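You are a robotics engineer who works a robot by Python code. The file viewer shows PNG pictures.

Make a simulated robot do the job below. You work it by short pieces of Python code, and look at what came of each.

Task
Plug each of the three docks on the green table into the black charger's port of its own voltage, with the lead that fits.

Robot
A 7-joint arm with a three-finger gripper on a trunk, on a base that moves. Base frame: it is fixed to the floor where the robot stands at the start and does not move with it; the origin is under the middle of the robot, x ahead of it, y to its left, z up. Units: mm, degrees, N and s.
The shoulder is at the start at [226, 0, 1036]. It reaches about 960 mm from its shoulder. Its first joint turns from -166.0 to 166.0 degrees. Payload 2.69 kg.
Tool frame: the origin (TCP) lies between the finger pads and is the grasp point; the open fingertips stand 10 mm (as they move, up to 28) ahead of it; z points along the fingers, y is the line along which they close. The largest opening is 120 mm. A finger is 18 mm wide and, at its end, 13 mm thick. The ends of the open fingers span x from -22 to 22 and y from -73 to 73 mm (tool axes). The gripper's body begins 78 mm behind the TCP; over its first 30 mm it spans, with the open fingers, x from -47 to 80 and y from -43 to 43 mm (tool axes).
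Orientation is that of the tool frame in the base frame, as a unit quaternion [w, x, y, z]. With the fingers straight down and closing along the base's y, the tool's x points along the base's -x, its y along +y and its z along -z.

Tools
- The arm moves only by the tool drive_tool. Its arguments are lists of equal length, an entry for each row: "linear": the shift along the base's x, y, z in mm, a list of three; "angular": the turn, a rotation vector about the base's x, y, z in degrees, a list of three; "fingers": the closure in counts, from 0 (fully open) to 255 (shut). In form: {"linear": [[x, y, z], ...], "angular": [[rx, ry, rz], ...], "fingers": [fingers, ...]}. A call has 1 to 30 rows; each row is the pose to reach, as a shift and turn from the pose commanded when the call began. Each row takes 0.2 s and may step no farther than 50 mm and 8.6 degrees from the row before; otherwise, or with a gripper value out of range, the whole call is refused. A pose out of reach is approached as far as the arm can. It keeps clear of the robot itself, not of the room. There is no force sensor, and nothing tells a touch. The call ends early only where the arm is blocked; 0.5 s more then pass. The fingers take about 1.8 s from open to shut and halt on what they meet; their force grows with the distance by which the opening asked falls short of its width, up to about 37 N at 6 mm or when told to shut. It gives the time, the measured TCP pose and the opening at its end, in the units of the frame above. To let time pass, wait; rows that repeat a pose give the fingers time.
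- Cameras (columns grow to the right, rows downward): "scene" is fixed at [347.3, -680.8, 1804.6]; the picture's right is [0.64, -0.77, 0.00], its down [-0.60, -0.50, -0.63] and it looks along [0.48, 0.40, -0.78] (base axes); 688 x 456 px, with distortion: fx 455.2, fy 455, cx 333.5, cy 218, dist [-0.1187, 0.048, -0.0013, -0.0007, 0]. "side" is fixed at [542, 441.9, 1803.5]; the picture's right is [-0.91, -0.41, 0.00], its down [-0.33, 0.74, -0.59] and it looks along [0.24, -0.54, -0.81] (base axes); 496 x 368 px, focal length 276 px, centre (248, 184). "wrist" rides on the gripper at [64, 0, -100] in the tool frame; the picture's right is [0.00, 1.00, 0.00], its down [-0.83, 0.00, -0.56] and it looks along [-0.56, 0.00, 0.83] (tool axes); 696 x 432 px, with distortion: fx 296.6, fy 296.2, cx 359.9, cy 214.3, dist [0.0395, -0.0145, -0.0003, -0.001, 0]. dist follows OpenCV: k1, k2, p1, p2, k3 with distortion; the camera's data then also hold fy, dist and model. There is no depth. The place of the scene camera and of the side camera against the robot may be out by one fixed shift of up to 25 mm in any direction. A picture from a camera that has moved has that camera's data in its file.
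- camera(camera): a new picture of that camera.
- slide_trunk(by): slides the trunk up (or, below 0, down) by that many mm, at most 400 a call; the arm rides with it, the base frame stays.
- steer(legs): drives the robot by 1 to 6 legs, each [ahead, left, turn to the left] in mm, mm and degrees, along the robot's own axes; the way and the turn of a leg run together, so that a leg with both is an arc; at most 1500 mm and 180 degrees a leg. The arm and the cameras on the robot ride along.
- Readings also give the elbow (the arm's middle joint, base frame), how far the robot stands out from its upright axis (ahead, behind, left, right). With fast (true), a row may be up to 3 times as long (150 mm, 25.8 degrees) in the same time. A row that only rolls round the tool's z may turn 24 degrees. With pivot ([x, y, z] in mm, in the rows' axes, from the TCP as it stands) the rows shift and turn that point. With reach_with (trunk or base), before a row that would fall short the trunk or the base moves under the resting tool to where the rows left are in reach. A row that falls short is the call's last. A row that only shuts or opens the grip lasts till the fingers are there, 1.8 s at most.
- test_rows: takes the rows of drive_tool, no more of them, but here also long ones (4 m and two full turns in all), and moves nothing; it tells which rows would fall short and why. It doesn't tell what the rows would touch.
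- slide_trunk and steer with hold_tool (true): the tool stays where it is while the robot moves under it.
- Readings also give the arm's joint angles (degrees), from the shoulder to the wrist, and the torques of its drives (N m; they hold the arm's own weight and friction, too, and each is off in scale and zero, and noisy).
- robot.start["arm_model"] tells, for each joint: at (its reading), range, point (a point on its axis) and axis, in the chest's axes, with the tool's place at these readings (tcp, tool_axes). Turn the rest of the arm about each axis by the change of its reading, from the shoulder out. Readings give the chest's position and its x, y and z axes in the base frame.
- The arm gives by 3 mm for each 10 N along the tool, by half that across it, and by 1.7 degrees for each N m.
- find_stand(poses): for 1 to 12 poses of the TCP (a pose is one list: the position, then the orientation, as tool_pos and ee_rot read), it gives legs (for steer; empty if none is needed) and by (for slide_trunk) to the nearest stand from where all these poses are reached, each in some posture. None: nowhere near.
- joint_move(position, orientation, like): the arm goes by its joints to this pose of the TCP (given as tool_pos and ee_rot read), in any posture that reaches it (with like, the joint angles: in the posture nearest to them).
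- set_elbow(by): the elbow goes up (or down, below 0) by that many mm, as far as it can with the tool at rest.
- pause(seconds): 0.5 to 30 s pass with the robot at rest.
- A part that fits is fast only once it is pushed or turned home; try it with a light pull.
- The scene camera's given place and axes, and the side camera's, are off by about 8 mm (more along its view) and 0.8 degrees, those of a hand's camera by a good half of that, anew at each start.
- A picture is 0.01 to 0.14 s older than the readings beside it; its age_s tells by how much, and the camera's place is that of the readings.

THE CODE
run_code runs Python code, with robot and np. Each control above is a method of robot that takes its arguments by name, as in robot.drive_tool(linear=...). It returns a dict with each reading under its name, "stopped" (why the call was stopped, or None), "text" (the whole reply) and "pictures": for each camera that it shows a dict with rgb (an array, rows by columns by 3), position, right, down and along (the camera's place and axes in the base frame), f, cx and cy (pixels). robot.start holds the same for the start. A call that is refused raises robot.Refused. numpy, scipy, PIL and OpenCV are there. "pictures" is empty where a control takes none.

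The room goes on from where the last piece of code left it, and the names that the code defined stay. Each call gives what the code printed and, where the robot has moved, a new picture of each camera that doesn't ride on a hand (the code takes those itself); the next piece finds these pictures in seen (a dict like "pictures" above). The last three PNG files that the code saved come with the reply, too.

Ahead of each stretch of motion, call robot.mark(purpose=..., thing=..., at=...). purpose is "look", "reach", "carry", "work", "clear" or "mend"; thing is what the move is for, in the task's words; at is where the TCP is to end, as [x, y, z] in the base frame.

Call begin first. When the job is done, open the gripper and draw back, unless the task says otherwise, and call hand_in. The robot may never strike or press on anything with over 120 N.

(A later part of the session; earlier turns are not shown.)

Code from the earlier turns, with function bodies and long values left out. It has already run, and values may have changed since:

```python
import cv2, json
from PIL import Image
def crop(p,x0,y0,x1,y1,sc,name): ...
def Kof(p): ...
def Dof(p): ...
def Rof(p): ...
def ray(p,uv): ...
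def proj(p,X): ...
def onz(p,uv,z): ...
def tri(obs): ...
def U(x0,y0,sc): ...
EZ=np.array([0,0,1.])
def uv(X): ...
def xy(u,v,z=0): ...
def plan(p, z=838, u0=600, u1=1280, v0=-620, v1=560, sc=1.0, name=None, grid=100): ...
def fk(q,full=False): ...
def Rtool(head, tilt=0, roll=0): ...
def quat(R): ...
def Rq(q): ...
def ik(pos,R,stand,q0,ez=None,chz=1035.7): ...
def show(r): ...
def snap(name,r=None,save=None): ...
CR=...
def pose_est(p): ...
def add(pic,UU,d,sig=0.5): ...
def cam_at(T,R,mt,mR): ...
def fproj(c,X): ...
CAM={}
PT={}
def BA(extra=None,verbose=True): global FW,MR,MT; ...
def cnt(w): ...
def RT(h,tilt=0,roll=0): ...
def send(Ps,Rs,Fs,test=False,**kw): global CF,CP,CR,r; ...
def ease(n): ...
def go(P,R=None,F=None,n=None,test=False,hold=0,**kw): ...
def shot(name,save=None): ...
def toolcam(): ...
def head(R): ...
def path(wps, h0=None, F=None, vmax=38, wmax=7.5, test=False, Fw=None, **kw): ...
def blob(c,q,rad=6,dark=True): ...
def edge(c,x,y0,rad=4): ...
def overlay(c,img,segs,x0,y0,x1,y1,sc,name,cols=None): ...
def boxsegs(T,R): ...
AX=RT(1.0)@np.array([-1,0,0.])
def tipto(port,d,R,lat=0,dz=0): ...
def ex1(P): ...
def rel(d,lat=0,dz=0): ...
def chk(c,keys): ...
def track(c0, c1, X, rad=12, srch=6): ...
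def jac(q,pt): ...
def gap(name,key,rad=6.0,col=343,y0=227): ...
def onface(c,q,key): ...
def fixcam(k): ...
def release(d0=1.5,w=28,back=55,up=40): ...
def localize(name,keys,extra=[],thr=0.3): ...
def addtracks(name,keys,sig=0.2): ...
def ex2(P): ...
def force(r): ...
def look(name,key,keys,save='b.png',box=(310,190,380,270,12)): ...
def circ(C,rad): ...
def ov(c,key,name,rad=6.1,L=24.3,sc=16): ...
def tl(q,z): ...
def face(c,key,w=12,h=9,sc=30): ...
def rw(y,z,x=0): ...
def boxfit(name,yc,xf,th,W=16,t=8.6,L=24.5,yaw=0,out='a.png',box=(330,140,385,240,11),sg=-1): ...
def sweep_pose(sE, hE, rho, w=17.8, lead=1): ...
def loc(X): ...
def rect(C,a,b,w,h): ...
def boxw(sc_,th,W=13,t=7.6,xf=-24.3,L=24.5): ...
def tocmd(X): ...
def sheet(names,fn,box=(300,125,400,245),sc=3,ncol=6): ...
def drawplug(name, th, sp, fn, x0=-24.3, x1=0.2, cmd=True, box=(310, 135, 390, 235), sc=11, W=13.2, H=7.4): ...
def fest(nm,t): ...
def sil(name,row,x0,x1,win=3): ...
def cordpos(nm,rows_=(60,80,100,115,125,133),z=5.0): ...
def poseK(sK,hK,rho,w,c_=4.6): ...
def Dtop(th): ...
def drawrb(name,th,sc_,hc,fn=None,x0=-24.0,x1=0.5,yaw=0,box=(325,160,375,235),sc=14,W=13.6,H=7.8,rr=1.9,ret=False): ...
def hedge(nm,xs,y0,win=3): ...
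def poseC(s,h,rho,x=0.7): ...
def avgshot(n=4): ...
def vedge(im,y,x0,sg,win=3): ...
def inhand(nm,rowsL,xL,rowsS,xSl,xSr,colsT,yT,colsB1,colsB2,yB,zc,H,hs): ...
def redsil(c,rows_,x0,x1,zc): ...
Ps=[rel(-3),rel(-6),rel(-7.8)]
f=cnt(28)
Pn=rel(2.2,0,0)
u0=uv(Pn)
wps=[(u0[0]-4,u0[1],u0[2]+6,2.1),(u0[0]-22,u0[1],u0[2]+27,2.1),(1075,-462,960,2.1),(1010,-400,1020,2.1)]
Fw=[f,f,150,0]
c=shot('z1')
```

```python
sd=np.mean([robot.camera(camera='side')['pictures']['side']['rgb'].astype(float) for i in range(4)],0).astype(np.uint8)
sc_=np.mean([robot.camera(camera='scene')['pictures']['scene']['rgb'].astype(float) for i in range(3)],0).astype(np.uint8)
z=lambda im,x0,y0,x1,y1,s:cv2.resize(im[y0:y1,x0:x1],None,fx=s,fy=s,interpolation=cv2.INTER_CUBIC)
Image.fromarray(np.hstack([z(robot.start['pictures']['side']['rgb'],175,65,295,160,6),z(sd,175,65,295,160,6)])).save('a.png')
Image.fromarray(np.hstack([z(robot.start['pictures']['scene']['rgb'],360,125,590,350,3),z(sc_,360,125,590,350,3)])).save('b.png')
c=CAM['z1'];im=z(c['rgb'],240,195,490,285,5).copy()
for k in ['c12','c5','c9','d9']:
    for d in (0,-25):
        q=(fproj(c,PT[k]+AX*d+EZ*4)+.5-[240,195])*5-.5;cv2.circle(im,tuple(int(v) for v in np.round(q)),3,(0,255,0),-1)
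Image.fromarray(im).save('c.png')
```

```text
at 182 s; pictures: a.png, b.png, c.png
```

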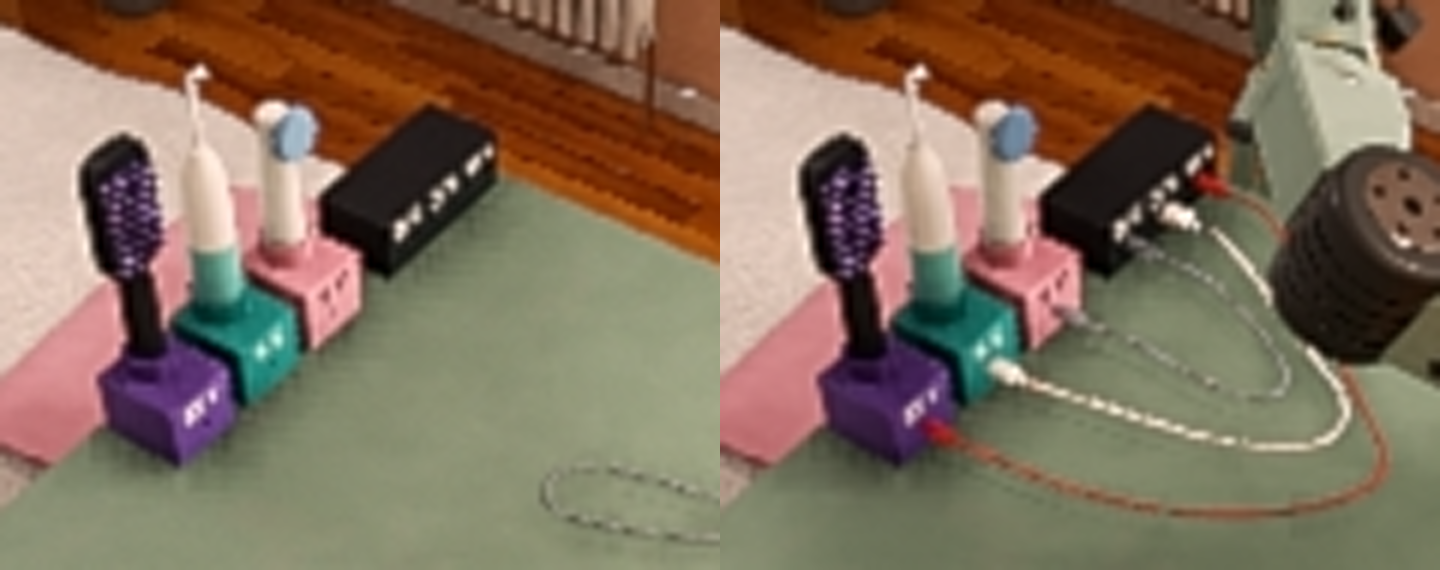

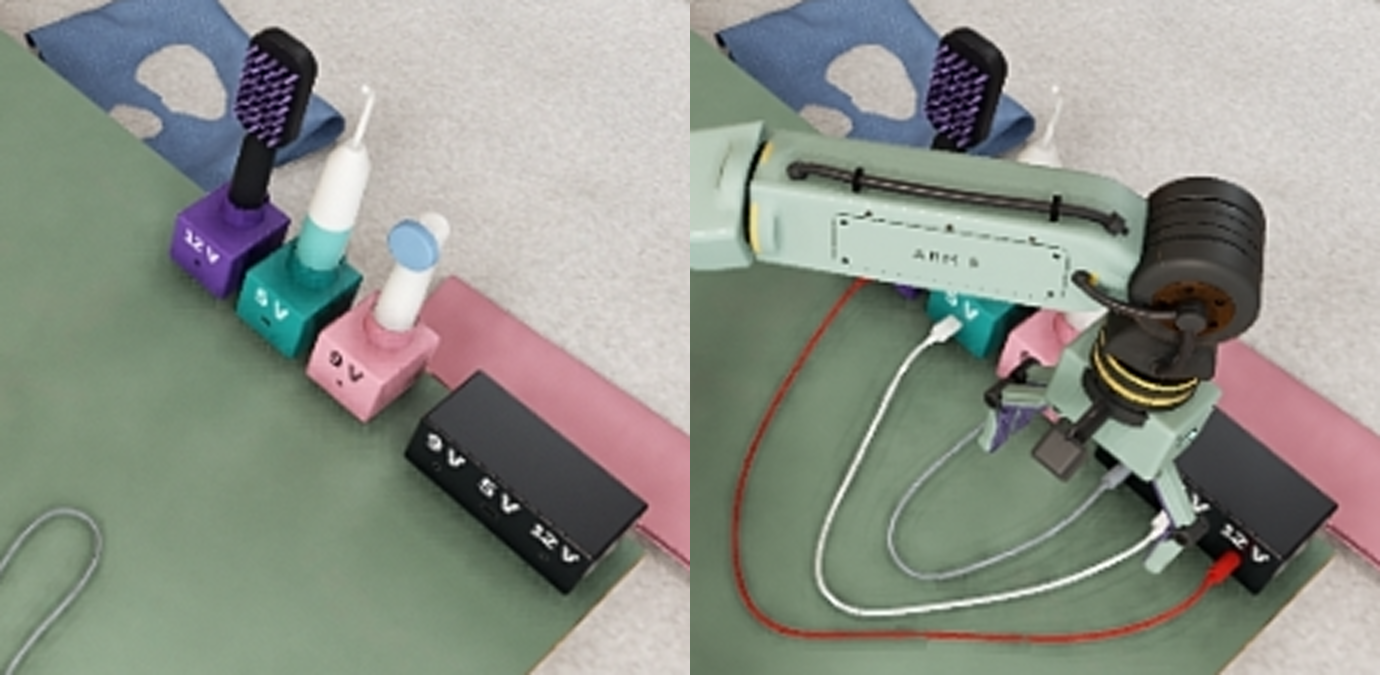

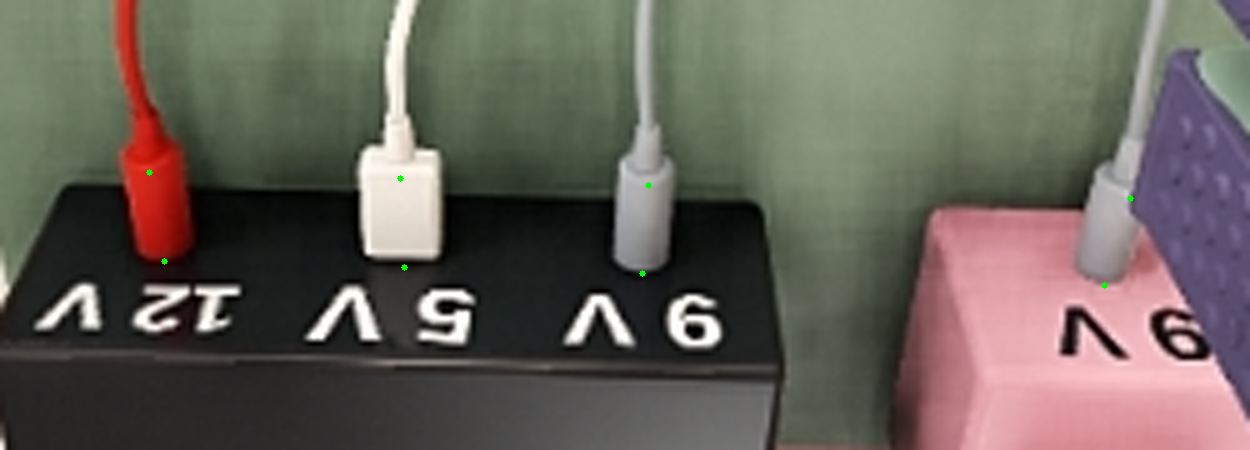

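Request:
hand_in()

```text
Handed in.
```

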